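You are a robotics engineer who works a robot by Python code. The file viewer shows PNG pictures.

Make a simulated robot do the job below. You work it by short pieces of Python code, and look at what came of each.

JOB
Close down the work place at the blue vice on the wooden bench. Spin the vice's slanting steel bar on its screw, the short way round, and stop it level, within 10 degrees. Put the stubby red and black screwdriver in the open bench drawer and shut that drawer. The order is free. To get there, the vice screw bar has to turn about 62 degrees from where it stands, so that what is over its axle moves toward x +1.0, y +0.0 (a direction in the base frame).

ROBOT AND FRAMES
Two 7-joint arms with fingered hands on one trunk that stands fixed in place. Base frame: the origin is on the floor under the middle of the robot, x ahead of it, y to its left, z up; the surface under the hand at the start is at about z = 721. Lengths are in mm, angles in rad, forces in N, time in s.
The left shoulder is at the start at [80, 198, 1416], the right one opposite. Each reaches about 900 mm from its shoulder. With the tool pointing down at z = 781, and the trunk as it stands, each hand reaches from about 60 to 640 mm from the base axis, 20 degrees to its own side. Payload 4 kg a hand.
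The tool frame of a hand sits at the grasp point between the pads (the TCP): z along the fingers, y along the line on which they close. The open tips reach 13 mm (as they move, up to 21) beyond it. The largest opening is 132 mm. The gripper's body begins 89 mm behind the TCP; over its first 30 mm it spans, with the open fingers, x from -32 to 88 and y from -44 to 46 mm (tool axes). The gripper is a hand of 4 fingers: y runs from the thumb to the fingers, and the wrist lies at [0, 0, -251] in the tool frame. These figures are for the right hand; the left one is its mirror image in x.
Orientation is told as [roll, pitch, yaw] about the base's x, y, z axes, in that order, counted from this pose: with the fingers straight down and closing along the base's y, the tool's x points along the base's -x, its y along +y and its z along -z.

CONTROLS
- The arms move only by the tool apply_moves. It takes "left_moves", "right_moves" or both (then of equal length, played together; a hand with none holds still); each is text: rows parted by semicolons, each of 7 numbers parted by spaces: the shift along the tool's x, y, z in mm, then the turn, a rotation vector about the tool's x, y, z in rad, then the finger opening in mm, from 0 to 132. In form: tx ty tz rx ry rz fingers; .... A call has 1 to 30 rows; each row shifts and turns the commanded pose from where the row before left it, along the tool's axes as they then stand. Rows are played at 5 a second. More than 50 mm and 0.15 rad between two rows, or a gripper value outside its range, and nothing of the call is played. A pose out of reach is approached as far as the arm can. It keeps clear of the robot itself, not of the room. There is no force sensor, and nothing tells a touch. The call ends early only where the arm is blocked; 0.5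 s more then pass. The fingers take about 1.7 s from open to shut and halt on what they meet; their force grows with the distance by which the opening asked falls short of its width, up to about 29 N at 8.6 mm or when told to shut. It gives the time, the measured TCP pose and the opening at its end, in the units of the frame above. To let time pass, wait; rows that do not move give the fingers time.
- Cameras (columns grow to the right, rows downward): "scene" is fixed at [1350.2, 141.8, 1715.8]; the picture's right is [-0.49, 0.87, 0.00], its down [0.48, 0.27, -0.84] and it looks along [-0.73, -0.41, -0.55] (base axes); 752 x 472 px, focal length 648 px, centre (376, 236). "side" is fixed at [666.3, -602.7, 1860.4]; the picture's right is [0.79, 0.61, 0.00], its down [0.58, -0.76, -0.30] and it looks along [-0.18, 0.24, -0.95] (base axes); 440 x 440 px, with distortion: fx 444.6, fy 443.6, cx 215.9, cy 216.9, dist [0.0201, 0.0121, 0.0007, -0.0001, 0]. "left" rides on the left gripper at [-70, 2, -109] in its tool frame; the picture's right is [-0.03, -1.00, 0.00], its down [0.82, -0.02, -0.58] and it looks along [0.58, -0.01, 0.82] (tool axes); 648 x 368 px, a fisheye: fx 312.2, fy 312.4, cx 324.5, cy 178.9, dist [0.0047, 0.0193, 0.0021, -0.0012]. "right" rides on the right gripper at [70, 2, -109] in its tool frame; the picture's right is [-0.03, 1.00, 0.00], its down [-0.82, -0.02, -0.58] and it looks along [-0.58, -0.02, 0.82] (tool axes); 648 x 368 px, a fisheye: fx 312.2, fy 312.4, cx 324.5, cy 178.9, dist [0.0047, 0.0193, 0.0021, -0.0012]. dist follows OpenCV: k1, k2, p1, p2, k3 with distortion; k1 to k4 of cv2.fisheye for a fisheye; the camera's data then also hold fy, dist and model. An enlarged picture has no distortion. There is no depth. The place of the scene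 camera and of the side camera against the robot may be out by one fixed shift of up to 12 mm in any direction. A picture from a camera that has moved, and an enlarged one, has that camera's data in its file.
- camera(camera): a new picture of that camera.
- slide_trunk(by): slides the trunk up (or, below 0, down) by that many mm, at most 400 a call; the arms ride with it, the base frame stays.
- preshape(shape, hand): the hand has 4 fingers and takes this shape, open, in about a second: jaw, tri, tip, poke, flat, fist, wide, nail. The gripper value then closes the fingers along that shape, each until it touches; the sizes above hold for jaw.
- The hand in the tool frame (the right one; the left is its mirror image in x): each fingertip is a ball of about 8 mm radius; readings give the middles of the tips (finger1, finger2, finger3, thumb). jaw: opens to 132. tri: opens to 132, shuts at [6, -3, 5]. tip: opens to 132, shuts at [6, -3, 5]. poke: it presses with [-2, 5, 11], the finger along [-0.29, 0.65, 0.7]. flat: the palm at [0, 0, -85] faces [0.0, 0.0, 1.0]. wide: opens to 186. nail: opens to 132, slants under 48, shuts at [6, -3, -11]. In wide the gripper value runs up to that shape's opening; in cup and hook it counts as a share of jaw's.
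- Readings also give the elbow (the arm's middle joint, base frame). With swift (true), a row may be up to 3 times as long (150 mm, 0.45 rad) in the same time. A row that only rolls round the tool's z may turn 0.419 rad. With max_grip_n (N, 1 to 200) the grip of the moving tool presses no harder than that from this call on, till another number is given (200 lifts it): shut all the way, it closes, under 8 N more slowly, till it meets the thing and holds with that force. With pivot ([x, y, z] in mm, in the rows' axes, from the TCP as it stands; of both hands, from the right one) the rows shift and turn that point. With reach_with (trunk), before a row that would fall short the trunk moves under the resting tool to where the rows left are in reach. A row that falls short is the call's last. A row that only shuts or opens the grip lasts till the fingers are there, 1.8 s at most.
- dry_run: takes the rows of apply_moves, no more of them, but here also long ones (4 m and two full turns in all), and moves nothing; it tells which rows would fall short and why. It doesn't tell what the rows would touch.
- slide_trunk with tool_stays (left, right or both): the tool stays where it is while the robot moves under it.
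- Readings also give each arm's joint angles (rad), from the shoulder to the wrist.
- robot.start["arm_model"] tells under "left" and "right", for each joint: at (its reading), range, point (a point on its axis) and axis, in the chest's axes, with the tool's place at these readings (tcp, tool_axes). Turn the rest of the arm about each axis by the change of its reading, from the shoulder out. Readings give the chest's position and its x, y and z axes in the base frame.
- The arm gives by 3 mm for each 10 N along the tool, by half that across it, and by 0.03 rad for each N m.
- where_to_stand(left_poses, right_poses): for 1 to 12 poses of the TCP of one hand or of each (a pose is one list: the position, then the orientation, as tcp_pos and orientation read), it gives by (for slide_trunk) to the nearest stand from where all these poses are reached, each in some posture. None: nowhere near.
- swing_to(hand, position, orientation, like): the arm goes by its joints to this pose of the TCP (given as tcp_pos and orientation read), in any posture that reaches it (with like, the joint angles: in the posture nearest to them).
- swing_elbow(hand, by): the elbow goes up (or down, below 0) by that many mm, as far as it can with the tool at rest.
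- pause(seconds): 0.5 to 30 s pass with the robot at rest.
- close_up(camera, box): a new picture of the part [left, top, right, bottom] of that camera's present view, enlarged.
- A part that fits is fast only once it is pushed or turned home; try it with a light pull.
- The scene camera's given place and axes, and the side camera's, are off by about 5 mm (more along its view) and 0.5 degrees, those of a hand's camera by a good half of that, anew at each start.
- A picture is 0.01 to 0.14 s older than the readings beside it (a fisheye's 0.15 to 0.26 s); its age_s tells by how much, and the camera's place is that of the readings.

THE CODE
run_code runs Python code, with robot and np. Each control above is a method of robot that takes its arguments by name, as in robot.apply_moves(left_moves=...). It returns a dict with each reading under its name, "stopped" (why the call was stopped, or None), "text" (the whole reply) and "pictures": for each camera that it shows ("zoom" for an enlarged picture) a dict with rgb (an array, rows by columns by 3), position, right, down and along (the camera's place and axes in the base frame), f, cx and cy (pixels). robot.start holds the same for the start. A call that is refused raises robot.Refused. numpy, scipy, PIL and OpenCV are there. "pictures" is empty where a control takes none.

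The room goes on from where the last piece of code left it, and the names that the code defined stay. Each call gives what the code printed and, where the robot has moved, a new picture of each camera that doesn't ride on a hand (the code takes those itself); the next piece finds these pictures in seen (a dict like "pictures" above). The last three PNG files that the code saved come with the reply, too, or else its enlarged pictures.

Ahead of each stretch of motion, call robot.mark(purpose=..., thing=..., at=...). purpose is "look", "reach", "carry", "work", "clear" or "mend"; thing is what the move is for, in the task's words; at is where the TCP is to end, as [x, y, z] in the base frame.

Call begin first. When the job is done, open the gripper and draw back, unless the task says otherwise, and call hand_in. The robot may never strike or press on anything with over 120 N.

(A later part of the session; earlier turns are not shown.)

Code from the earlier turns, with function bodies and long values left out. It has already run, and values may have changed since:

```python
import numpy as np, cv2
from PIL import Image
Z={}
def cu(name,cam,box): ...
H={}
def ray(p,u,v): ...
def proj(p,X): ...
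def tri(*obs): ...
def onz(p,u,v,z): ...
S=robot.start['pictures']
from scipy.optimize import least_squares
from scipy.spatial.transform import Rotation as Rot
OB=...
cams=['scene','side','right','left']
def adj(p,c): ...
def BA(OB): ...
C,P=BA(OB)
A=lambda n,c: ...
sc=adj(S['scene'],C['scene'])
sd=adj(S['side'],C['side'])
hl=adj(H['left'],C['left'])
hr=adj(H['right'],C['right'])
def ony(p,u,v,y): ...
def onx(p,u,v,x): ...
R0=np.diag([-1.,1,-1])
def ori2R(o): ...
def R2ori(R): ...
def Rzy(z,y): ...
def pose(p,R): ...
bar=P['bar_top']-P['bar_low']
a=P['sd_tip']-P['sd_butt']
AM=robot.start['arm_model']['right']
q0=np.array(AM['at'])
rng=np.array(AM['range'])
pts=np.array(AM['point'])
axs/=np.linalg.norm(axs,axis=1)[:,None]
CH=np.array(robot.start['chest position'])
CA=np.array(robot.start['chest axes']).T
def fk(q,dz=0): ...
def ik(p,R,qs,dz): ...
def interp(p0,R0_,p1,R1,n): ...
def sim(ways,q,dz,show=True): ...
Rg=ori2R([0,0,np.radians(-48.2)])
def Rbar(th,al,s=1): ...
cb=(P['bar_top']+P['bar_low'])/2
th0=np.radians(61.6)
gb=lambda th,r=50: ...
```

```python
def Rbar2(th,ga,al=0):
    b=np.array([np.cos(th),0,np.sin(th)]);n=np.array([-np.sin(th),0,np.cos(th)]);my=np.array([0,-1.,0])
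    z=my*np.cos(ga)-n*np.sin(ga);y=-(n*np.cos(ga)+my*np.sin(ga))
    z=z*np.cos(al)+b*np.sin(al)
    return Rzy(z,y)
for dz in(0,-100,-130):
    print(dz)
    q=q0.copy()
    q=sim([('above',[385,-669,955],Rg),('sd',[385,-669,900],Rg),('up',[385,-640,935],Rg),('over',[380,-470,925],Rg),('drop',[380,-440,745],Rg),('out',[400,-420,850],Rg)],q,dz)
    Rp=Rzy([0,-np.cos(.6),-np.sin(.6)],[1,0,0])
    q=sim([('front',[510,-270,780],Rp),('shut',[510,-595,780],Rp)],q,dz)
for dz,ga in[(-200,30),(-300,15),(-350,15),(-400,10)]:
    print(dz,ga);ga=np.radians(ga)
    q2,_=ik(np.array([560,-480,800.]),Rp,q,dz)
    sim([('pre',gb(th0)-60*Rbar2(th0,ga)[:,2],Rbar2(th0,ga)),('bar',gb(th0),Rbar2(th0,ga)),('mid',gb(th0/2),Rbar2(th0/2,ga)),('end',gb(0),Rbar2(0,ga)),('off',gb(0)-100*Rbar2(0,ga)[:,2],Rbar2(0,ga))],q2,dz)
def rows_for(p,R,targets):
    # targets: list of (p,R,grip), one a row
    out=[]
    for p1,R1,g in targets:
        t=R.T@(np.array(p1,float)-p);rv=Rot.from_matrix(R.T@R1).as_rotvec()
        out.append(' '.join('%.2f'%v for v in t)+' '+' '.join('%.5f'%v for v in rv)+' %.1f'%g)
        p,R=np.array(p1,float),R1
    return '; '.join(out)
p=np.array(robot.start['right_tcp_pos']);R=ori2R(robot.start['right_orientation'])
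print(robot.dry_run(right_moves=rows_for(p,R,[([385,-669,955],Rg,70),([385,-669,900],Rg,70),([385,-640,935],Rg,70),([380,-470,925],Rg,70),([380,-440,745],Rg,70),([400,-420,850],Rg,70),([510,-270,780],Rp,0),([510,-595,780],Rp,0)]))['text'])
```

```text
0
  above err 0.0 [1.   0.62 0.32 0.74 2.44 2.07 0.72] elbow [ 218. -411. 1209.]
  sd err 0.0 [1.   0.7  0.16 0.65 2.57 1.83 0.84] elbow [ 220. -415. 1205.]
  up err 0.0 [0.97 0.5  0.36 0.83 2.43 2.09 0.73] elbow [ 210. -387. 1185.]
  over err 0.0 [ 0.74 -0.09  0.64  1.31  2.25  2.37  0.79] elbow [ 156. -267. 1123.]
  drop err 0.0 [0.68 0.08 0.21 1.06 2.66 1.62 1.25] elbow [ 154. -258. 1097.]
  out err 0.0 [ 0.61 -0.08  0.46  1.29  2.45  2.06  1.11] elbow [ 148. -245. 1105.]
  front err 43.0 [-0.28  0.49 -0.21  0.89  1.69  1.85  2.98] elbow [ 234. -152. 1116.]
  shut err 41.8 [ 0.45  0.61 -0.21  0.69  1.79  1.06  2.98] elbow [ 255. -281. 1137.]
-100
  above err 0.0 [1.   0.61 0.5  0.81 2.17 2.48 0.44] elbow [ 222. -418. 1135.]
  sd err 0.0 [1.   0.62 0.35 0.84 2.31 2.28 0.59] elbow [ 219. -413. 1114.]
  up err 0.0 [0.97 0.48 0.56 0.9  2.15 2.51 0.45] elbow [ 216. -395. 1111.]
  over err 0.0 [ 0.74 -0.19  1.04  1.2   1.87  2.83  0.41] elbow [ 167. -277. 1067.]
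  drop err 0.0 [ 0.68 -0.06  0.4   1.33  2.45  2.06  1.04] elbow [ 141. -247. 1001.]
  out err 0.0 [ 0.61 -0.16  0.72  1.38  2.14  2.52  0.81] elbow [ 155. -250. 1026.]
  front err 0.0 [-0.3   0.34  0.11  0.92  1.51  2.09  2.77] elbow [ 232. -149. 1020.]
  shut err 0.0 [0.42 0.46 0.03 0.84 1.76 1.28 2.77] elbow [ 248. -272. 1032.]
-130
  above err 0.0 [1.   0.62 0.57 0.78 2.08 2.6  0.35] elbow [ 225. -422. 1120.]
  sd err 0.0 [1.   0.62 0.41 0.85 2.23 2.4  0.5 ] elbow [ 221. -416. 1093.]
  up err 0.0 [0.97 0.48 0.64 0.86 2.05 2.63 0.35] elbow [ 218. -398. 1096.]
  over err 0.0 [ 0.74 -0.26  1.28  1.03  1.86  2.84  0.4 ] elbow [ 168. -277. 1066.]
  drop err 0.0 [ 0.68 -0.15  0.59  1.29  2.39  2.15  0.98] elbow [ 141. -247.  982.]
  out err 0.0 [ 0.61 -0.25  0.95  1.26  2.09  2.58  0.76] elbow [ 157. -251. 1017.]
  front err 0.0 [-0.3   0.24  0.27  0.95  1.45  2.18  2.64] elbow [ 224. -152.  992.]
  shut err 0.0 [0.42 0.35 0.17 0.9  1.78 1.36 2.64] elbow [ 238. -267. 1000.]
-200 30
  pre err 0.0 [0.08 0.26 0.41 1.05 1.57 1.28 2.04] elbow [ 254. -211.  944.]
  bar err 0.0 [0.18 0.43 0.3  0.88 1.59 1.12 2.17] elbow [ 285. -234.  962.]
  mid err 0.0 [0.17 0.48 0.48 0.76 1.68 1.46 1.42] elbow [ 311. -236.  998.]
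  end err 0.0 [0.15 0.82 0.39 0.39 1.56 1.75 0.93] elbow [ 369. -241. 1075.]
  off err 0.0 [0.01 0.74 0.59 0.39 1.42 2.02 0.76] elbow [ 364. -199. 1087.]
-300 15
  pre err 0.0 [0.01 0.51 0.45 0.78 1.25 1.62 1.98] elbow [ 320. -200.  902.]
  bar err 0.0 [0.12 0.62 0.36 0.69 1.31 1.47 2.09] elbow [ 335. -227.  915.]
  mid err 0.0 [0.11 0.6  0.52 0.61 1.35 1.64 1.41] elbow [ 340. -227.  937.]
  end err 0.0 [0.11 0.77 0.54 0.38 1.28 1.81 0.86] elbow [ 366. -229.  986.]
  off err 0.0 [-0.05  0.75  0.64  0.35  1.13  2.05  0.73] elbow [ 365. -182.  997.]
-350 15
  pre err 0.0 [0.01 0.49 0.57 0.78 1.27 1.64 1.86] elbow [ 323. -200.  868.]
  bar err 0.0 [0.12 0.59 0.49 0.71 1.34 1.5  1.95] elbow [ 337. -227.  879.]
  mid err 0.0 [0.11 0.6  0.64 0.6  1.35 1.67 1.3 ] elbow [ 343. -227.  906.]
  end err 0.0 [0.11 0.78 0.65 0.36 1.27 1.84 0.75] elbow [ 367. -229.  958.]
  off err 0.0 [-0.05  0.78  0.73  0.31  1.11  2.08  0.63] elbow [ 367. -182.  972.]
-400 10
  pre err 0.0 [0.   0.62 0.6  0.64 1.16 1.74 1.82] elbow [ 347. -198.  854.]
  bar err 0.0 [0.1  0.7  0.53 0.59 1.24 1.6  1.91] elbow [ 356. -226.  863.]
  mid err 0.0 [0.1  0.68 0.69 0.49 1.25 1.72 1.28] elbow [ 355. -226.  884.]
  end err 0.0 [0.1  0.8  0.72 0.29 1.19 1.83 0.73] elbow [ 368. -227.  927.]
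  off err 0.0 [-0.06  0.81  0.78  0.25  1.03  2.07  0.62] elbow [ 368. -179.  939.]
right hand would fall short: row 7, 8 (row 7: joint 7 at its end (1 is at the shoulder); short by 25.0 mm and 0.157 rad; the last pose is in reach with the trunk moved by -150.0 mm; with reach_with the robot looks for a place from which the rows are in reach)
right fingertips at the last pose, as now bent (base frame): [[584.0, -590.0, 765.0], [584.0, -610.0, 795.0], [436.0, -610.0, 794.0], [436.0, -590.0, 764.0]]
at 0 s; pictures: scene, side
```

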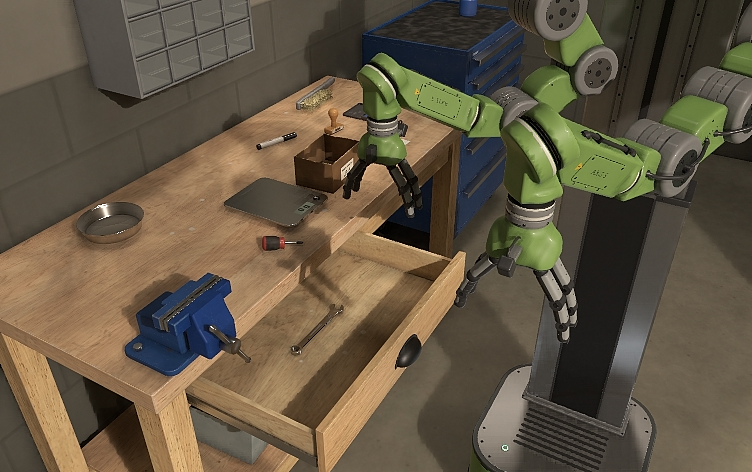

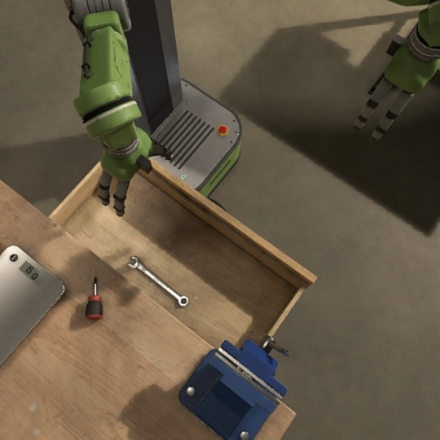

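```python
from scipy.interpolate import PchipInterpolator
from scipy.spatial.transform import Slerp
st={'p':np.array(robot.start['right_tcp_pos'],float),'R':ori2R(robot.start['right_orientation']),'g':132.}
def path(ways,v=40,w=0.12,ease=True):
    ps=[st['p']]+[np.array(a[0],float) for a in ways];Rs=[st['R']]+[a[1] for a in ways];gs=[st['g']]+[a[2] for a in ways]
    T=[0]
    for i in range(1,len(ps)):
        T.append(T[-1]+max(np.linalg.norm(ps[i]-ps[i-1])/v,Rot.from_matrix(Rs[i-1].T@Rs[i]).magnitude()/w,1e-3))
    f=PchipInterpolator(T,np.array(ps));sl=Slerp(T,Rot.from_matrix(np.array(Rs)))
    n=max(1,int(np.ceil(T[-1]*(1.15 if ease else 1))))
    while True:
        u=np.arange(1,n+1)/n
        if ease and n>3:
            uu=np.linspace(0,1,400);sp=np.minimum(1,np.minimum(uu,1-uu)/min(.3,2/n)*.8+.2);cs=np.cumsum(sp);cs=(cs-cs[0])/(cs[-1]-cs[0]);u=np.interp(u,uu,cs)
        t=np.clip(u*T[-1],0,T[-1]);tg=[(f(a),sl(a).as_matrix(),float(np.interp(a,T,gs))) for a in t]
        pp=np.array([st['p']]+[a[0] for a in tg]);RR=[st['R']]+[a[1] for a in tg]
        if np.linalg.norm(np.diff(pp,axis=0),axis=1).max()<49 and max(Rot.from_matrix(RR[i].T@RR[i+1]).magnitude() for i in range(n))<.147:return tg
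        n+=1
def rep(r):
    print('stopped',r['stopped'],'t',r['time_s'],'tcp',r['right_tcp_pos'],'ori',r['right_orientation'],'w',r['right_gripper_width'])
    print(' tips',r['right_fingertips'],'q',r['right_joint angles'],'elbow',r['right_elbow'],'chest',r['chest position'])
    print(' off',(np.array(r['right_tcp_pos'])-st['p']).round(1),Rot.from_matrix(ori2R(r['right_orientation'])@st['R'].T).as_rotvec().round(3))
def play(tg,**k):
    global last
    last=robot.apply_moves(right_moves=rows_for(st['p'],st['R'],tg),**k)
    st.update(p=np.array(tg[-1][0],float),R=tg[-1][1],g=tg[-1][2]);rep(last)
    if last['stopped']:print(last['text'])
    return last
def dry(tg):print(len(tg),robot.dry_run(right_moves=rows_for(st['p'],st['R'],tg))['text'])
ax=(P['sd_tip']-P['sd_butt']);ax/=np.linalg.norm(ax)
G=P['sd_butt']+27*ax;print(G)
robot.mark(purpose='reach',thing='stubby red and black screwdriver',at=[float(G[0]),float(G[1]),900.])
play(path([([372,-610,1005],ori2R([0,0,-.66]),82),([G[0],G[1],950],Rg,72)]))
r=robot.camera(camera='right');h1=r['pictures']['right'];Image.fromarray(cv2.resize(h1['rgb'],None,fx=1.5,fy=1.5,interpolation=cv2.INTER_CUBIC)).save('h1.png')
cu('r_sd2','right',[224,40,424,240]);
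print(proj(Z['r_sd2'],[P['sd_tip'],P['sd_band'],P['sd_collar'],G,P['sd_butt']]).round(0))
```

```text
[ 385.39344298 -668.92172606  892.01661698]
stopped None t 3.0 tcp [385.2, -670.0, 950.2] ori [-0.005, -0.003, -0.84] w 71.9
 tips [[17.9, 44.6, 5.3], [-18.4, 44.2, 4.2], [-18.0, -44.4, 5.0], [17.5, -44.0, 5.2]] q [0.997, 0.571, 0.405, 0.689, 2.459, 2.035, 0.733] elbow [215.0, -406.2, 1211.4] chest [3.5, -3.3, 1417.6]
 off [-0.2 -1.1  0.2] [-0.006  0.002  0.001]
r_sd2 (648, 648, 3) {'position': array([ 340.9, -615.5, 1059.6]), 'right': array([ 0.7622,  0.6473, -0.0039]), 'down': array([ 0.5294, -0.6198,  0.5793]), 'along': array([ 0.3727, -0.4436, -0.815 ]), 'f': 911.7, 'cx': 325.7, 'cy': 455.2, 'age_s': 0.208}
[[ 315. -178.]
 [ 318.  -65.]
 [ 323.  109.]
 [ 326.  247.]
 [ 329.  375.]]
at 3 s; pictures: scene, side, h1.png, r_sd2.png
```

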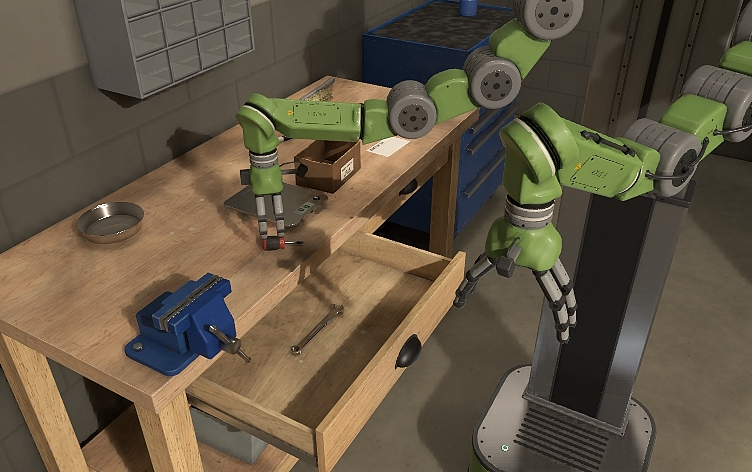

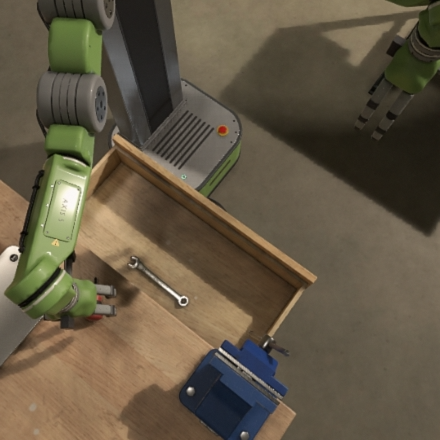

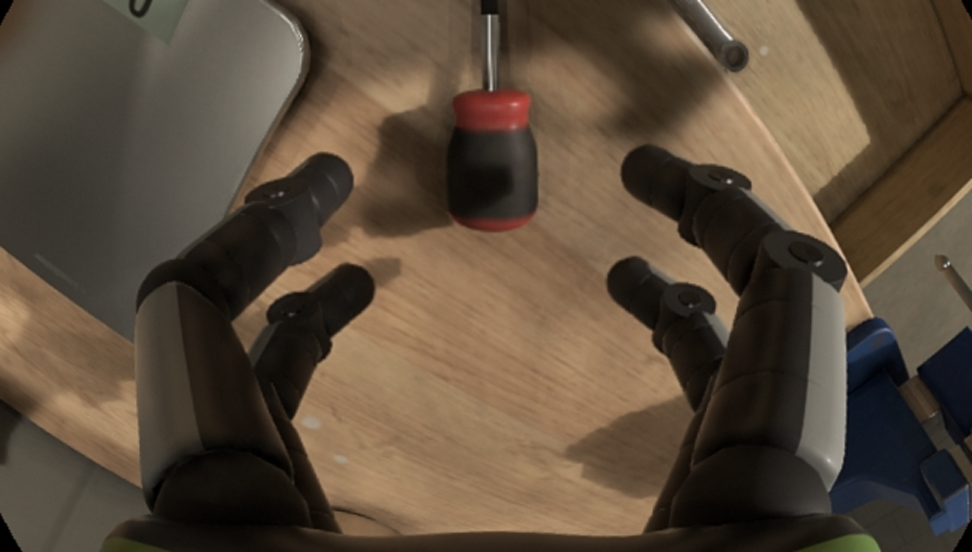

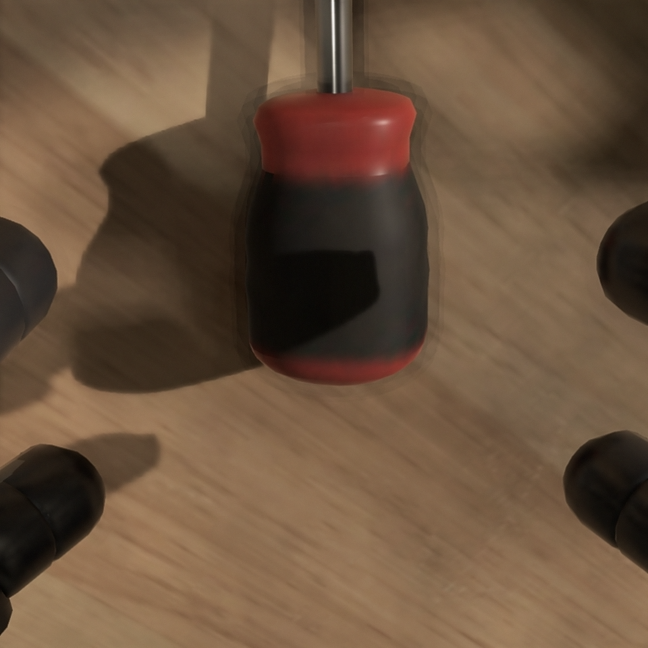

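```python
Gp=np.array([G[0],G[1],894.])+Rg[:,1]*2.0
robot.mark(purpose='reach',thing='stubby red and black screwdriver',at=Gp.round(1).tolist())
tg=path([(Gp,Rg,56)],v=18)
tg.append((Gp,Rg,0))
play(tg,max_grip_n=15)
def hand(name):
    r=robot.camera(camera='right');h=r['pictures']['right'];H[name]=h
    Image.fromarray(cv2.resize(h['rgb'],None,fx=1.5,fy=1.5,interpolation=cv2.INTER_CUBIC)).save(name+'.png');return h
hand('h2');cu('g_scene','scene',[225,190,345,265]);
```

```text
stopped None t 6.3 tcp [387.8, -668.4, 895.4] ori [-0.005, -0.003, -0.84] w 24.4
 tips [[18.4, 19.8, 4.0], [-18.6, 21.3, 3.7], [-18.7, -21.2, 4.5], [17.7, -17.5, 5.7]] q [0.993, 0.654, 0.23, 0.621, 2.573, 1.81, 0.85] elbow [219.9, -412.9, 1205.1] chest [3.5, -3.3, 1417.6]
 off [ 0.9 -0.8  1.4] [-0.006  0.002  0.001]
g_scene (472, 752, 3) {'position': array([1350.2,  141.8, 1715.8]), 'right': array([-0.4925,  0.8703,  0.    ]), 'down': array([ 0.4752,  0.2689, -0.8378]), 'along': array([-0.7291, -0.4126, -0.546 ]), 'f': 4063.3, 'cx': 946.3, 'cy': 289.3, 'age_s': 0.033}
at 6 s; pictures: scene, side, h2.png, g_scene.png
```

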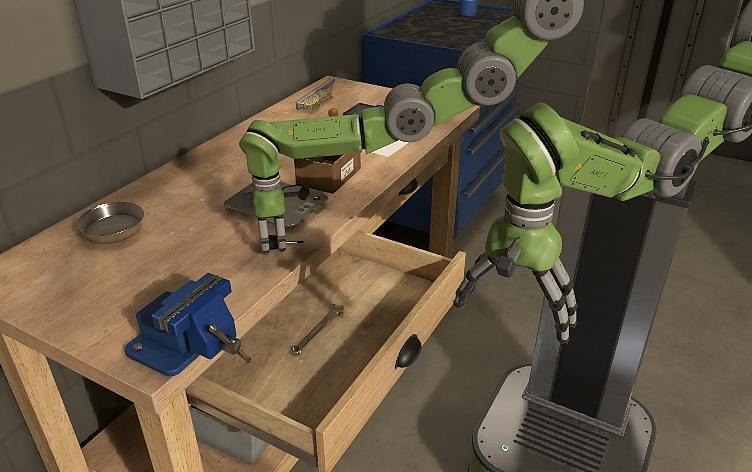

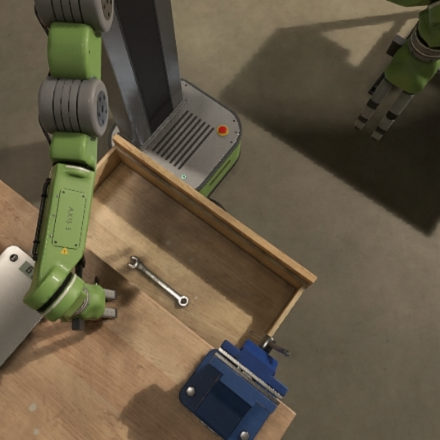

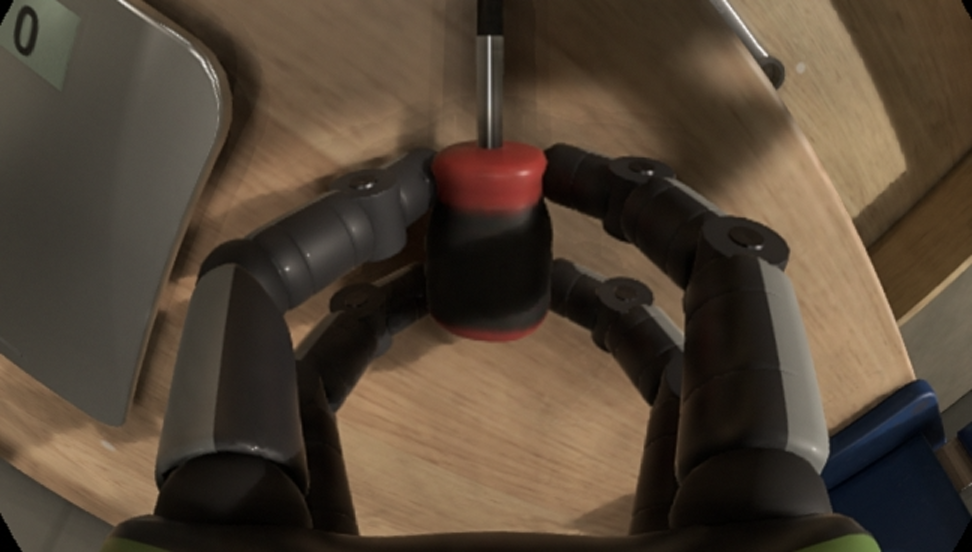

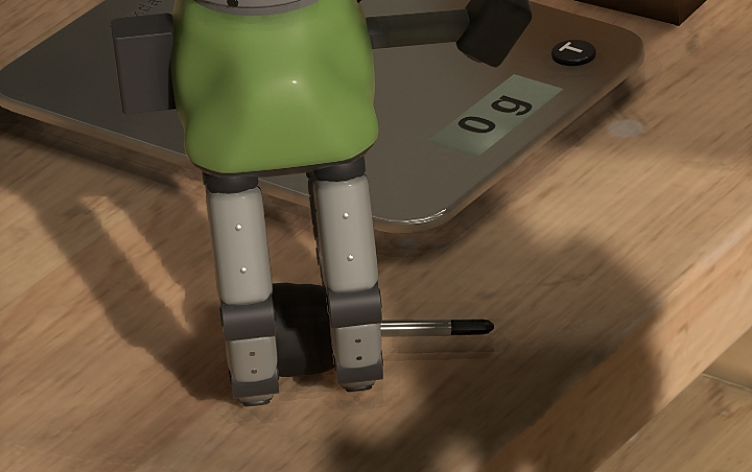

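```python
robot.mark(purpose='carry',thing='stubby red and black screwdriver',at=[385.,-440.,740.])
play(path([([Gp[0],Gp[1]+4,925],Rg,0),([386,-600,938],Rg,0),([385,-490,915],Rg,0),([385,-445,850],Rg,0),([385,-440,765],Rg,0)],v=34))
hand('h3');cu('g_scene2','scene',[290,240,410,315]);cu('g_side2','side',[110,170,210,270]);
```

```text
stopped None t 9.8 tcp [385.0, -440.7, 765.8] ori [-0.005, -0.003, -0.84] w 24.1
 tips [[18.0, 18.4, 3.6], [-18.6, 21.3, 3.7], [-18.4, -19.8, 4.2], [17.7, -17.5, 5.7]] q [0.672, 0.0, 0.353, 1.052, 2.632, 1.676, 1.232] elbow [152.6, -253.8, 1106.6] chest [2.5, -2.6, 1419.8]
 off [ 0.  -0.7  0.8] [-0.006  0.002  0.001]
g_scene2 (472, 752, 3) {'position': array([1350.2,  141.8, 1715.8]), 'right': array([-0.4925,  0.8703,  0.    ]), 'down': array([ 0.4752,  0.2689, -0.8378]), 'along': array([-0.7291, -0.4126, -0.546 ]), 'f': 4063.3, 'cx': 538.9, 'cy': -24.1, 'age_s': 0.042}
g_side2 (440, 440, 3) {'position': array([ 666.3, -602.7, 1860.4]), 'right': array([0.7947, 0.607 , 0.    ]), 'down': array([ 0.5784, -0.7573, -0.3033]), 'along': array([-0.1841,  0.241 , -0.9529]), 'f': 1952.8, 'cx': 465.1, 'cy': 206.3, 'age_s': 0.033}
at 10 s; pictures: scene, side, h3.png, g_scene2.png, g_side2.png
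```

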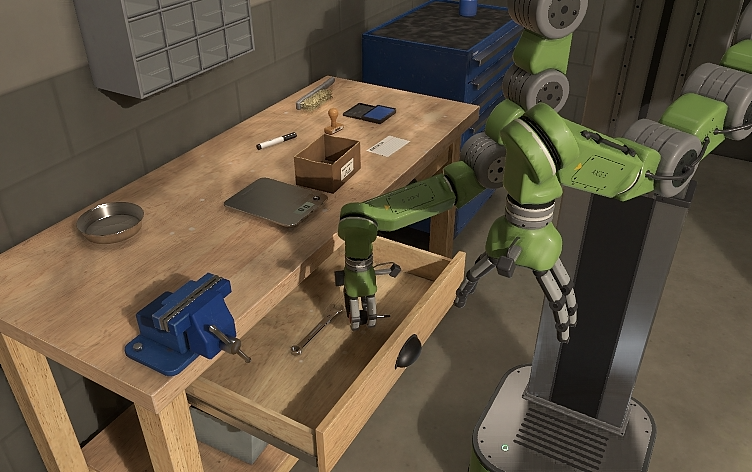

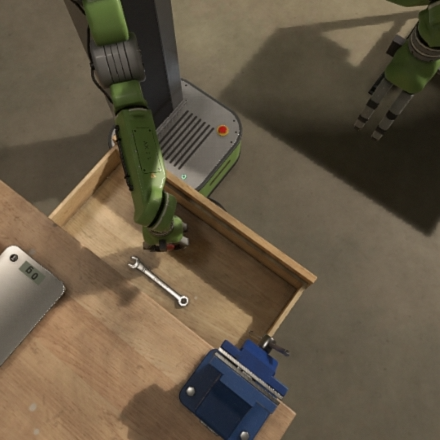

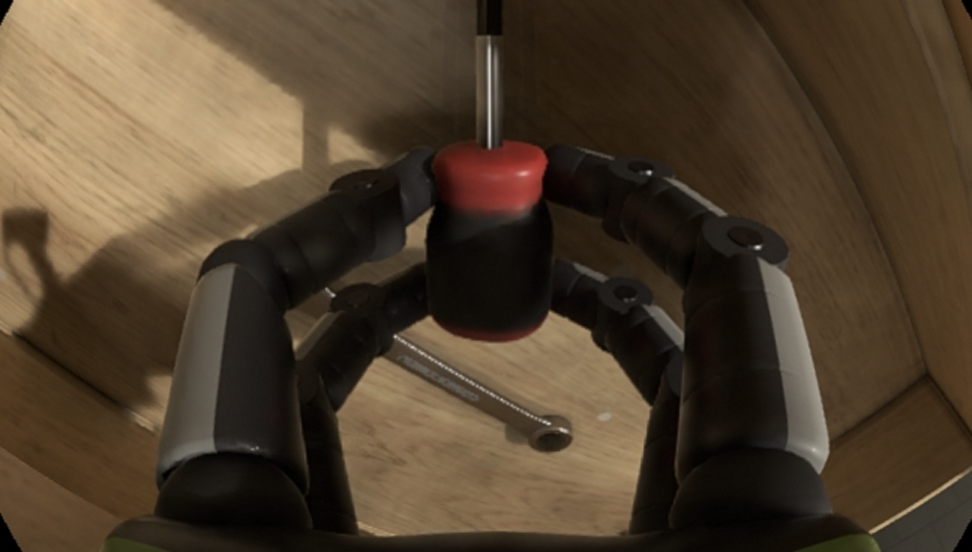

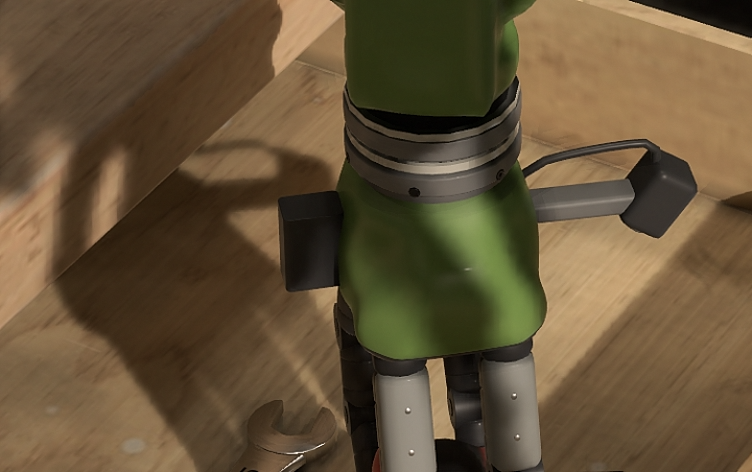

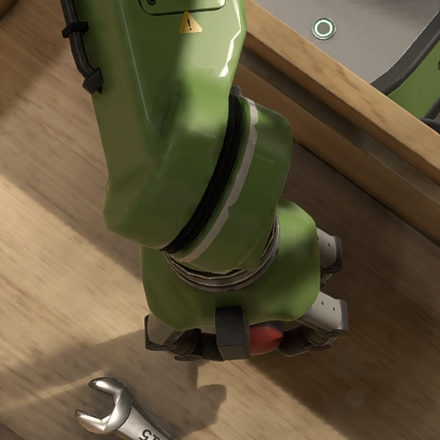

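```python
print('floor',tri((H['h3'],604/1.5,416/1.5),(H['h2'],800/1.5,68/1.5),(h1,763/1.5,50/1.5),(hr,411/1.5,236/1.5)))
print('other pull',onz(sc,408,186,770.8),'this pull',onz(sc,408,352,770.8))
print('other front bottom',onz(A('ap','scene'),423,243,698),onz(A('ap','scene'),260,397,698))
robot.mark(purpose='carry',thing='stubby red and black screwdriver',at=[385.,-440.,738.])
tg=path([([385,-440,738],Rg,0)],v=11)
tg+= [(np.array([385,-440,738.]),Rg,58)]
play(tg)
hand('h4');
Rp=Rot.from_rotvec([-np.radians(55),0,0]).as_matrix()@Rg;print(Rp.round(2))
Rx=lambda d:Rot.from_rotvec([-np.radians(d),0,0]).as_matrix()@Rg
tg_out=path([([383,-440,790],Rg,58),([370,-405,858],Rx(12),30),([350,-315,872],Rx(35),0),([338,-258,840],Rx(50),0),([335,-262,765],Rp,0)])
dry(tg_out)
print(robot.dry_run(right_moves=rows_for(st['p'],st['R'],tg_out+[([335,y,765],Rp,0) for y in range(-300,-600,-40)]))['text'])
```

```text
floor (array([ 523.9, -504.2,  723.5]), [1.8, 0.8, 1.0, 1.7])
other pull [-207.6 -625.   770.8] this pull [ 435.2 -293.1  770.8]
other front bottom [-556.5 -645.5  698. ] [-339.  -645.3  698. ]
stopped None t 11.7 tcp [385.7, -440.4, 738.8] ori [-0.005, -0.003, -0.84] w 57.5
 tips [[18.1, 36.4, 4.8], [-17.6, 36.6, 5.4], [-18.3, -36.3, 5.7], [18.2, -37.0, 5.1]] q [0.67, 0.066, 0.278, 0.969, 2.681, 1.557, 1.283] elbow [158.1, -259.3, 1103.5] chest [2.5, -2.6, 1419.8]
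 off [ 0.7 -0.4  0.8] [-0.006  0.002  0.001]
[[-0.67  0.75  0.  ]
 [ 0.43  0.38 -0.82]
 [-0.61 -0.55 -0.57]]
13 every row is in reach
right fingertips at the last pose, as now bent (base frame): [[350.0, -245.0, 732.0], [375.0, -260.0, 754.0], [320.0, -288.0, 793.0], [296.0, -273.0, 772.0]]
every row is in reach
right fingertips at the last pose, as now bent (base frame): [[350.0, -563.0, 733.0], [374.0, -578.0, 754.0], [320.0, -606.0, 794.0], [295.0, -591.0, 773.0]]
at 12 s; pictures: scene, side, h4.png
```

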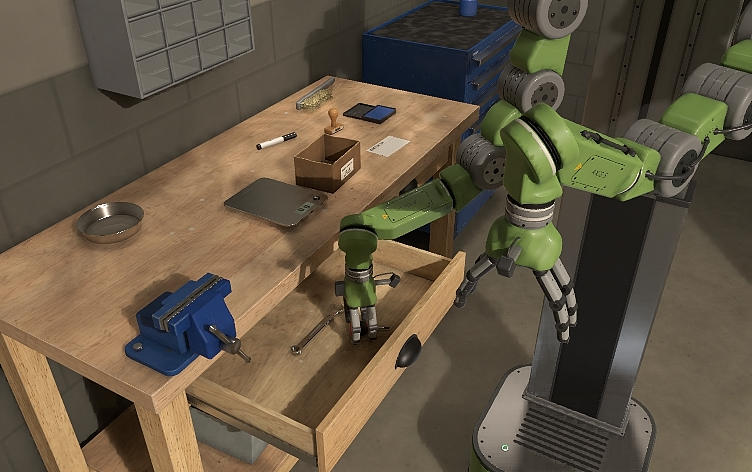

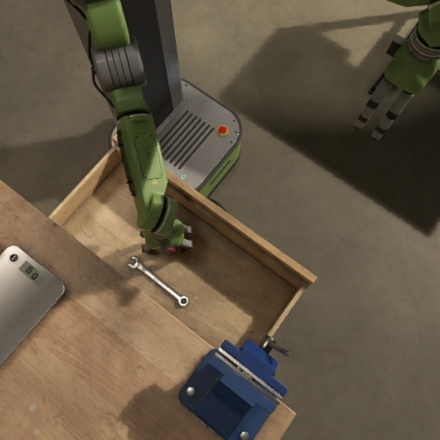

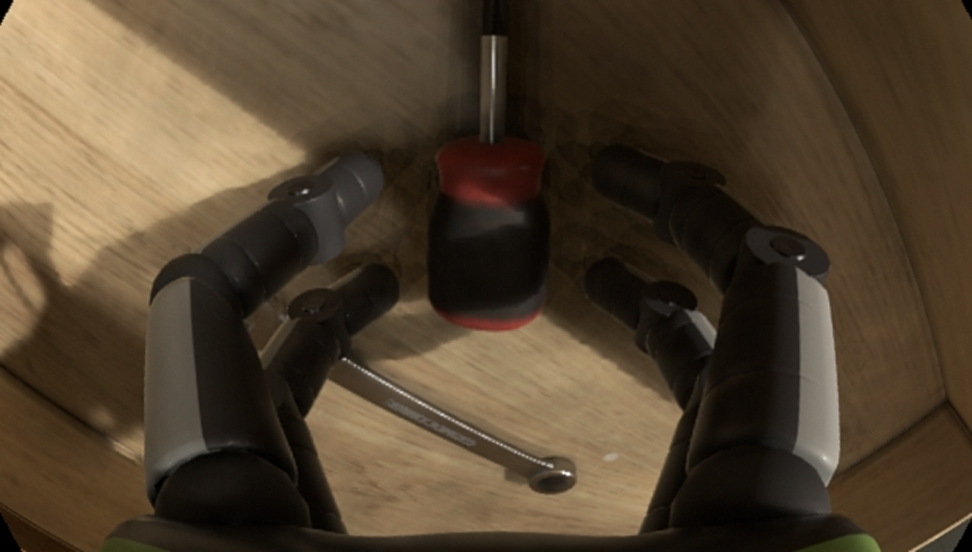

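```python
qn=np.array(last['right_joint angles'])
tg_out=path([([383,-440,790],Rg,58),([370,-405,858],Rx(12),30),([350,-315,872],Rx(35),0),([338,-255,850],Rx(50),0)])
q=qn.copy()
for a,b,_ in tg_out:q,e=ik(a,b,q,0)
print(q.round(2),e)
for d in np.linspace(0,-260,6)[1:]:
    q,e=ik(a,b,q,d);print(d,q.round(2),round(e,1),fk(q,d)[2][[3,5]].round(0).tolist())
Rp=Rx(70);ga=np.radians(15)
q=sim([('front',[335,-270,745],Rx(62)),('mid',[335,-400,742],Rp),('shut',[335,-630,740],Rp),('back',[380,-500,750],Rp),('via',[560,-455,820],Rbar2(th0,ga)),('pre',gb(th0)-45*Rbar2(th0,ga)[:,2],Rbar2(th0,ga)),('bar',gb(th0),Rbar2(th0,ga)),('mid',gb(th0/2),Rbar2(th0/2,ga)),('end',gb(0),Rbar2(0,ga)),('off',gb(0)-50*Rbar2(0,ga)[:,2],Rbar2(0,ga))],q,-260)
```

```text
[-0.48 -0.37  0.49  1.29  1.53  2.3   2.02] 0.00022369233587488417
-52.0 [-0.48 -0.49  0.68  1.36  1.38  2.47  1.8 ] 0.0 [[68.0, -203.0, 1056.0], [338.0, -62.0, 1012.0]]
-104.0 [-0.48 -0.62  0.91  1.36  1.22  2.63  1.59] 0.0 [[66.0, -204.0, 1024.0], [338.0, -62.0, 1012.0]]
-156.0 [-0.48 -0.77  1.2   1.3   1.07  2.77  1.4 ] 0.0 [[66.0, -204.0, 1000.0], [338.0, -62.0, 1012.0]]
-208.0 [-0.48 -0.96  1.55  1.17  0.99  2.84  1.31] 0.0 [[66.0, -204.0, 991.0], [338.0, -62.0, 1012.0]]
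-260.0 [-0.45 -1.05  1.64  1.26  0.94  2.84  1.2 ] 19.5 [[60.0, -207.0, 952.0], [332.0, -75.0, 1003.0]]
  front err 0.0 [-0.53 -0.77  1.24  1.09  0.94  2.74  1.5 ] elbow [  72. -202.  901.]
  mid err 0.0 [-0.13 -0.77  0.99  1.3   1.23  2.06  1.8 ] elbow [  34. -203.  879.]
  shut err 0.0 [ 0.66 -0.49  0.88  1.17  1.69  1.12  1.86] elbow [  93. -208.  865.]
  back err 0.0 [ 0.22 -0.57  0.94  1.21  1.44  1.64  1.84] elbow [  82. -198.  870.]
  via err 0.0 [ 0.04 -0.09  0.77  0.92  1.25  1.56  2.14] elbow [ 197. -201.  879.]
  pre err 0.0 [0.04 0.52 0.51 0.53 1.24 1.55 2.18] elbow [ 326. -207.  954.]
  bar err 0.0 [0.12 0.63 0.41 0.46 1.26 1.44 2.27] elbow [ 340. -227.  966.]
  mid err 0.0 [0.11 0.6  0.61 0.35 1.33 1.58 1.61] elbow [ 342. -227.  991.]
  end err 0.0 [0.11 0.81 0.57 0.11 1.29 1.74 1.07] elbow [ 371. -229. 1044.]
  off err 0.0 [0.03 0.78 0.66 0.09 1.24 1.86 1.01] elbow [ 368. -205. 1049.]
at 12 s; pictures: none, as the robot has not moved
```

```python
tg_out=path([([383,-440,795],Rg,58),([370,-405,860],Rx(12),30),([350,-315,874],Rx(35),0),([338,-252,840],Rx(52),0),([335,-258,755],Rx(61),0)])
d=robot.dry_run(right_moves=rows_for(st['p'],st['R'],tg_out));print(len(tg_out),d['text'])
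# clearance of the hand's outline from the drawer front along the way
HP=np.array([[sx*27,sy*y,z] for sx in(1,-1) for sy in(1,-1) for y,z in[(16,13),(42,-8),(60,-35),(52,-90)]]+[[88,0,-100],[88,0,-135],[-58,0,-100]],float)
def boxd(X,lo,hi):return np.linalg.norm(np.maximum(np.maximum(np.array(lo)-X,X-np.array(hi)),0),axis=1).min()
print([round(boxd(a+HP@b.T,[105,-340,698],[736,-303,824])) for a,b,_ in tg_out])
if 'every row' in d['text']:
    robot.mark(purpose='reach',thing='open bench drawer',at=[335.,-258.,755.])
    play(tg_out);hand('h5')
```

```text
13 every row is in reach
right fingertips at the last pose, as now bent (base frame): [[350.0, -245.0, 720.0], [375.0, -257.0, 743.0], [320.0, -281.0, 786.0], [295.0, -268.0, 763.0]]
[40, 40, 43, 38, 28, 22, 22, 26, 38, 38, 23, 21, 19]
stopped None t 14.9 tcp [334.8, -257.2, 756.7] ori [-0.88, -0.717, -0.494] w 0.0
 tips [[17.7, 5.8, 5.3], [-18.0, 4.9, 5.4], [-18.0, -4.9, 5.3], [17.9, -5.0, 4.8]] q [-0.571, 0.086, 0.072, 0.768, 1.621, 2.035, 2.566] elbow [145.4, -157.5, 1090.7] chest [2.7, 0.0, 1419.3]
 off [-0.2  0.8  1.7] [-0.005 -0.005  0.001]
at 15 s; pictures: scene, side, h5.png
```

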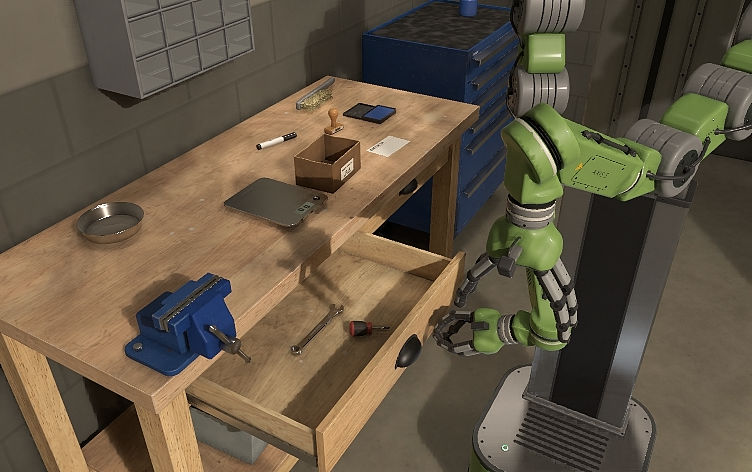

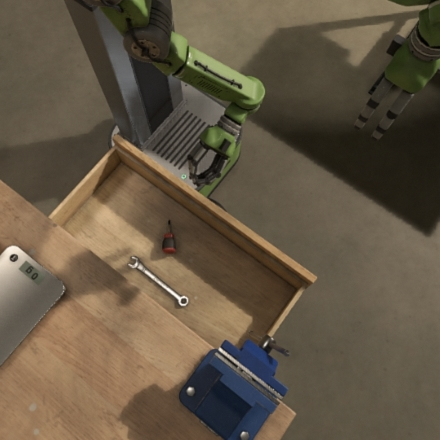

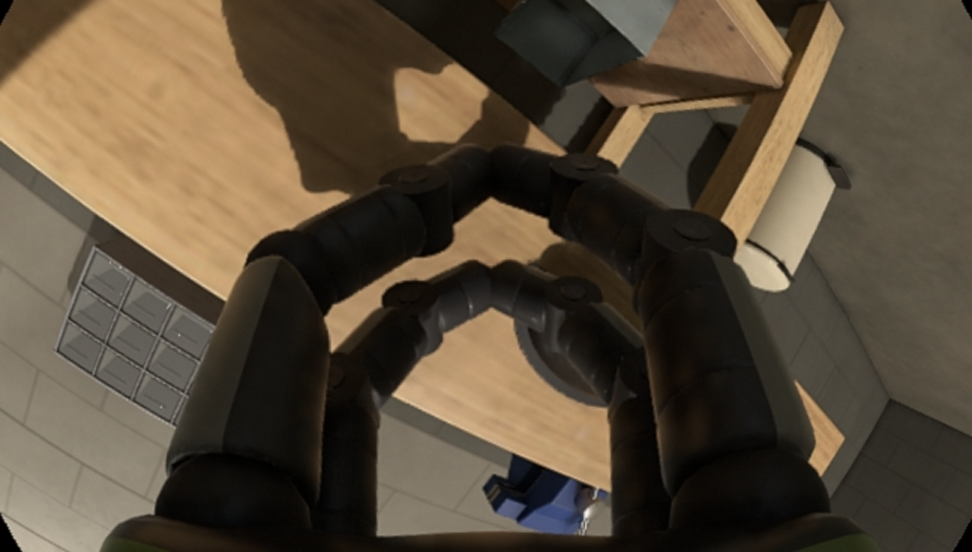

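```python
cu('od','scene',[360,130,470,225]);
robot.mark(purpose='reach',thing='open bench drawer',at=[335.,-258.,755.])
last=robot.slide_trunk(by=-260,tool_stays='right');rep(last);print(last['text'])
```

```text
od (472, 752, 3) {'position': array([1350.2,  141.8, 1715.8]), 'right': array([-0.4925,  0.8703,  0.    ]), 'down': array([ 0.4752,  0.2689, -0.8378]), 'along': array([-0.7291, -0.4126, -0.546 ]), 'f': 3221.5, 'cx': 182.2, 'cy': 526.7, 'age_s': 0.038}
stopped None t 21.4 tcp [335.0, -257.4, 756.3] ori [-0.877, -0.715, -0.496] w 0.0
 tips [[17.7, 5.8, 5.3], [-18.0, 4.9, 5.4], [-18.0, -4.9, 5.3], [17.9, -5.0, 4.8]] q [-0.567, -0.801, 1.311, 1.068, 0.852, 2.859, 1.415] elbow [71.6, -199.3, 915.4] chest [3.1, 0.1, 1159.3]
 off [0.  0.6 1.3] [-0.002 -0.004  0.001]
time_s: 21.4
left_tcp_pos: [635.1, -33.4, 881.3]
left_orientation: [0.001, 0.002, 0.0]
left_gripper_width: 132.0
left_shape: jaw
left_fingertips: [[-17.6, 73.6, 5.2], [18.2, 74.0, 4.6], [18.1, -74.5, 5.9], [-17.9, -74.1, 4.8]]
left_joint angles: [-0.396, 1.157, -0.199, 1.093, 1.88, 2.824, -2.436]
left_elbow: [367.7, 74.7, 1021.7]
right_tcp_pos: [335.0, -257.4, 756.3]
right_orientation: [-0.877, -0.715, -0.496]
right_gripper_width: 0.0
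right_shape: jaw
right_fingertips: [[17.7, 5.8, 5.3], [-18.0, 4.9, 5.4], [-18.0, -4.9, 5.3], [17.9, -5.0, 4.8]]
right_joint angles: [-0.567, -0.801, 1.311, 1.068, 0.852, 2.859, 1.415]
right_elbow: [71.6, -199.3, 915.4]
trunk travel left (down, up): [-569.0, 271.0]
chest position: [3.1, 0.1, 1159.3]
chest axes: [[1.0, 0.0, -0.0023], [0.0, 1.0, 0.0007], [0.0023, -0.0007, 1.0]]
at 21 s; pictures: scene, side, od.png
```

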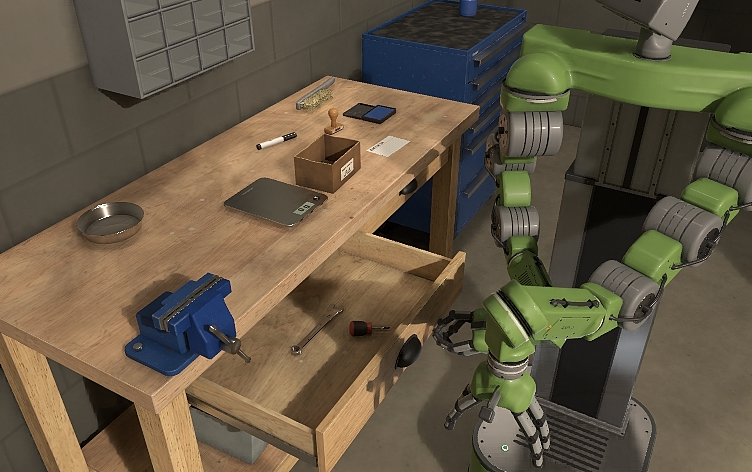

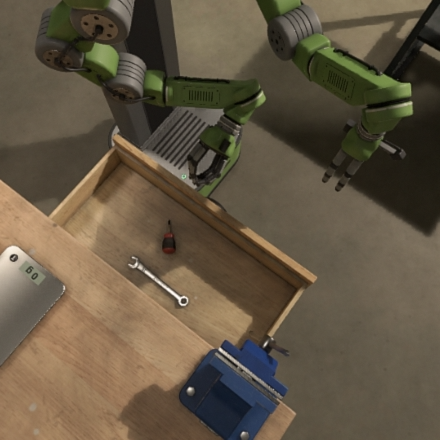

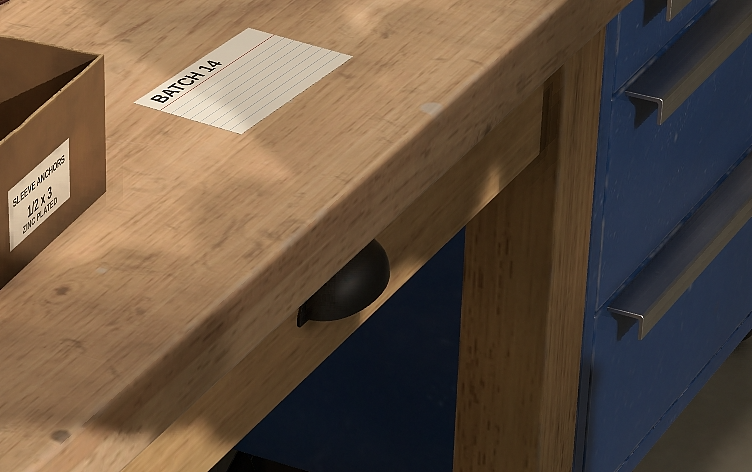

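```python
print(onz(A('od','scene'),298,326,746.4),onz(A('od','scene'),540,152,700),onz(A('od','scene'),240,443,700))
Rp=Rx(72)
tg=path([([335,-277,750],Rx(65),0)],v=12,ease=False)
p_,R_=st['p'].copy(),st['R'].copy()
st.update(p=tg[-1][0],R=tg[-1][1])
tg2=path([([335,-360,742],Rp,0),([335,-590,738],Rp,0)],v=24)
st.update(p=p_,R=R_)
tg=tg+tg2
print([round(a[0][1]) for a in tg])
d=robot.dry_run(right_moves=rows_for(st['p'],st['R'],tg));print(len(tg),d['text'])
print([round(boxd(a+HP@b.T,[-600,-1200,833],[850,-577,877])) for a,b,_ in tg+[(np.array([335,-630,738]),Rp,0)]])
if 'every row' in d['text']:
    robot.mark(purpose='work',thing='open bench drawer',at=[335.,-620.,738.])
    play(tg);hand('h6');cu('dd','scene',[200,200,440,400])
```

```text
[-180.7 -639.9  746.4] [-557.2 -645.8  700. ] [-110.  -640.9  700. ]
[-268, -277, -286, -303, -325, -347, -368, -390, -412, -434, -455, -477, -499, -521, -542, -564, -581, -590]
18 right hand would fall short: row 11 (row 11: the arm would meet the robot's body; short by 10.0 mm and 0.0 rad; another posture of the arm reaches the last pose; with reach_with the robot looks for a place from which the rows are in reach)
right fingertips at the last pose, as now bent (base frame): [[327.0, -589.0, 723.0], [350.0, -598.0, 749.0], [342.0, -600.0, 755.0], [319.0, -591.0, 729.0]]
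[290, 282, 274, 258, 238, 218, 198, 178, 158, 139, 121, 103, 85, 68, 54, 39, 29, 27, 22]
at 21 s; pictures: scene, side
```

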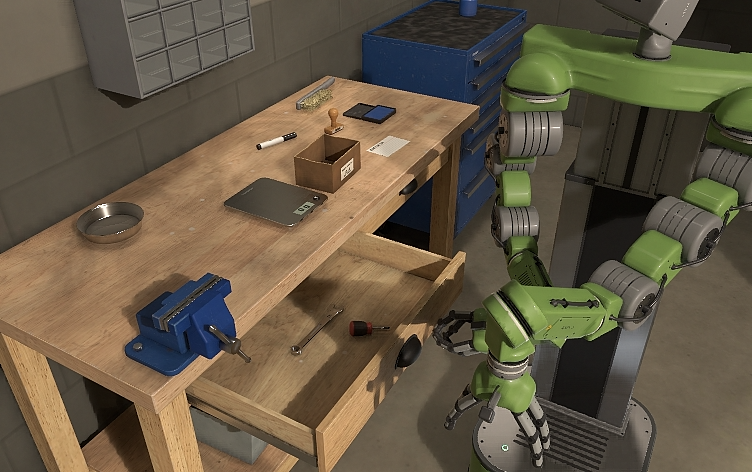

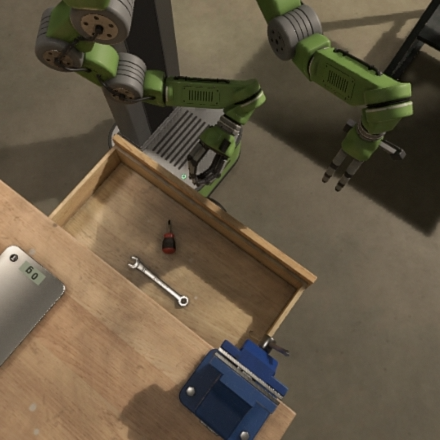

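```python
Rz=lambda d:Rot.from_rotvec([0,0,np.radians(d)]).as_matrix()
def chain(*segs):
    s0=dict(st);out=[]
    for ways,k in segs:
        t=path(ways,**k);out+=t;st.update(p=np.array(t[-1][0]),R=t[-1][1],g=t[-1][2])
    st.update(s0);return out
for yaw,x,z in[(-8,335,738),(-12,330,738),(-16,328,738),(-22,325,738)]:
    Rp=Rz(yaw)@Rx(72)
    tg=chain(([([333,-277,750],Rz(yaw*.15)@Rx(65),0)],dict(v=12,ease=False)),([([x,-390,z+3],Rp,0),([x,-630,z],Rp,0)],dict(v=24)))
    print(yaw,x,robot.dry_run(right_moves=rows_for(st['p'],st['R'],tg))['text'])
```

```text
-8 335 right hand would fall short: row 11 (row 11: the arm would meet the robot's body; short by 20.0 mm and 0.0 rad; another posture of the arm reaches the last pose; with reach_with the robot looks for a place from which the rows are in reach)
right fingertips at the last pose, as now bent (base frame): [[327.0, -628.0, 723.0], [349.0, -640.0, 749.0], [341.0, -641.0, 755.0], [319.0, -629.0, 729.0]]
-12 330 every row is in reach
right fingertips at the last pose, as now bent (base frame): [[322.0, -628.0, 723.0], [343.0, -641.0, 749.0], [335.0, -641.0, 755.0], [314.0, -628.0, 729.0]]
-16 328 every row is in reach
right fingertips at the last pose, as now bent (base frame): [[320.0, -627.0, 722.0], [340.0, -642.0, 749.0], [332.0, -642.0, 755.0], [312.0, -627.0, 729.0]]
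-22 325 every row is in reach
right fingertips at the last pose, as now bent (base frame): [[317.0, -626.0, 723.0], [336.0, -643.0, 749.0], [328.0, -642.0, 755.0], [310.0, -625.0, 729.0]]
at 21 s; pictures: scene, side
```

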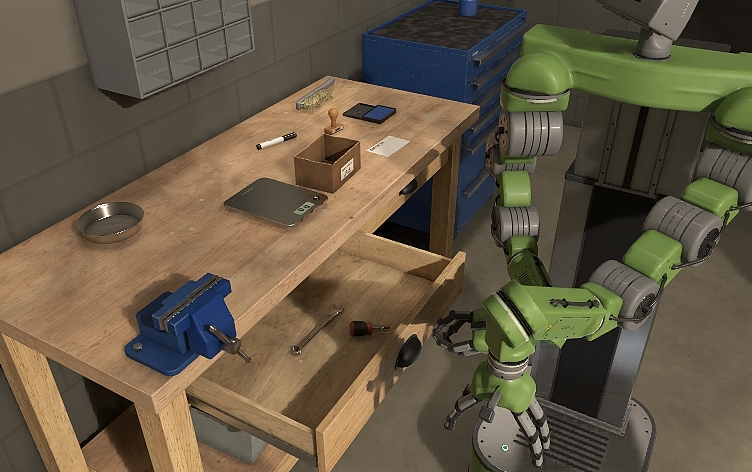

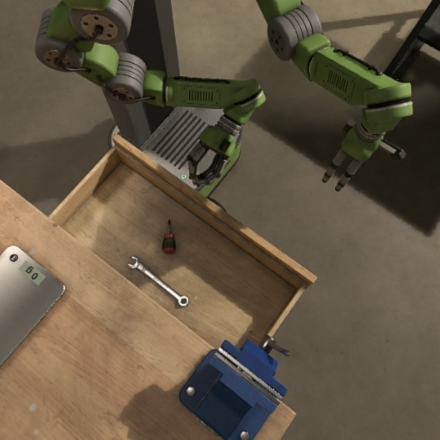

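```python
Rp=Rz(-16)@Rx(72)
tg=chain(([([328,-277,746],Rz(-5)@Rx(66),0)],dict(v=12,ease=False)),([([325,-390,740],Rp,0),([325,-595,738],Rp,0)],dict(v=24)))
d=robot.dry_run(right_moves=rows_for(st['p'],st['R'],tg));print(len(tg),d['text'])
print([round(boxd(a+HP@b.T,[-600,-1200,833],[850,-577,877])) for a,b,_ in tg+[(np.array([325,-630,738]),Rp,0)]])
if 'every row' in d['text']:
    robot.mark(purpose='work',thing='open bench drawer',at=[325.,-620.,738.])
    play(tg);hand('h6');cu('dd','scene',[160,200,440,430])
```

```text
18 every row is in reach
right fingertips at the last pose, as now bent (base frame): [[317.0, -592.0, 722.0], [337.0, -607.0, 749.0], [329.0, -607.0, 755.0], [309.0, -592.0, 729.0]]
[290, 283, 274, 257, 237, 216, 196, 176, 156, 136, 118, 101, 85, 68, 54, 40, 30, 27, 24]
stopped None t 25.3 tcp [324.5, -590.5, 741.3] ori [-1.126, -0.794, -0.604] w 0.0
 tips [[17.7, 5.8, 5.3], [-17.6, 5.3, 4.1], [-18.0, -4.6, 3.7], [17.9, -5.0, 4.8]] q [0.489, -0.391, 0.887, 1.002, 1.391, 1.607, 1.946] elbow [125.4, -220.3, 878.6] chest [2.7, 0.4, 1162.6]
 off [-0.5  4.5  3.3] [-0.008 -0.001  0.002]
dd (472, 752, 3) {'position': array([1350.2,  141.8, 1715.8]), 'right': array([-0.4925,  0.8703,  0.    ]), 'down': array([ 0.4752,  0.2689, -0.8378]), 'along': array([-0.7291, -0.4126, -0.546 ]), 'f': 1330.6, 'cx': 532.0, 'cy': 73.9, 'age_s': 0.032}
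at 25 s; pictures: scene, side, h6.png, dd.png
```

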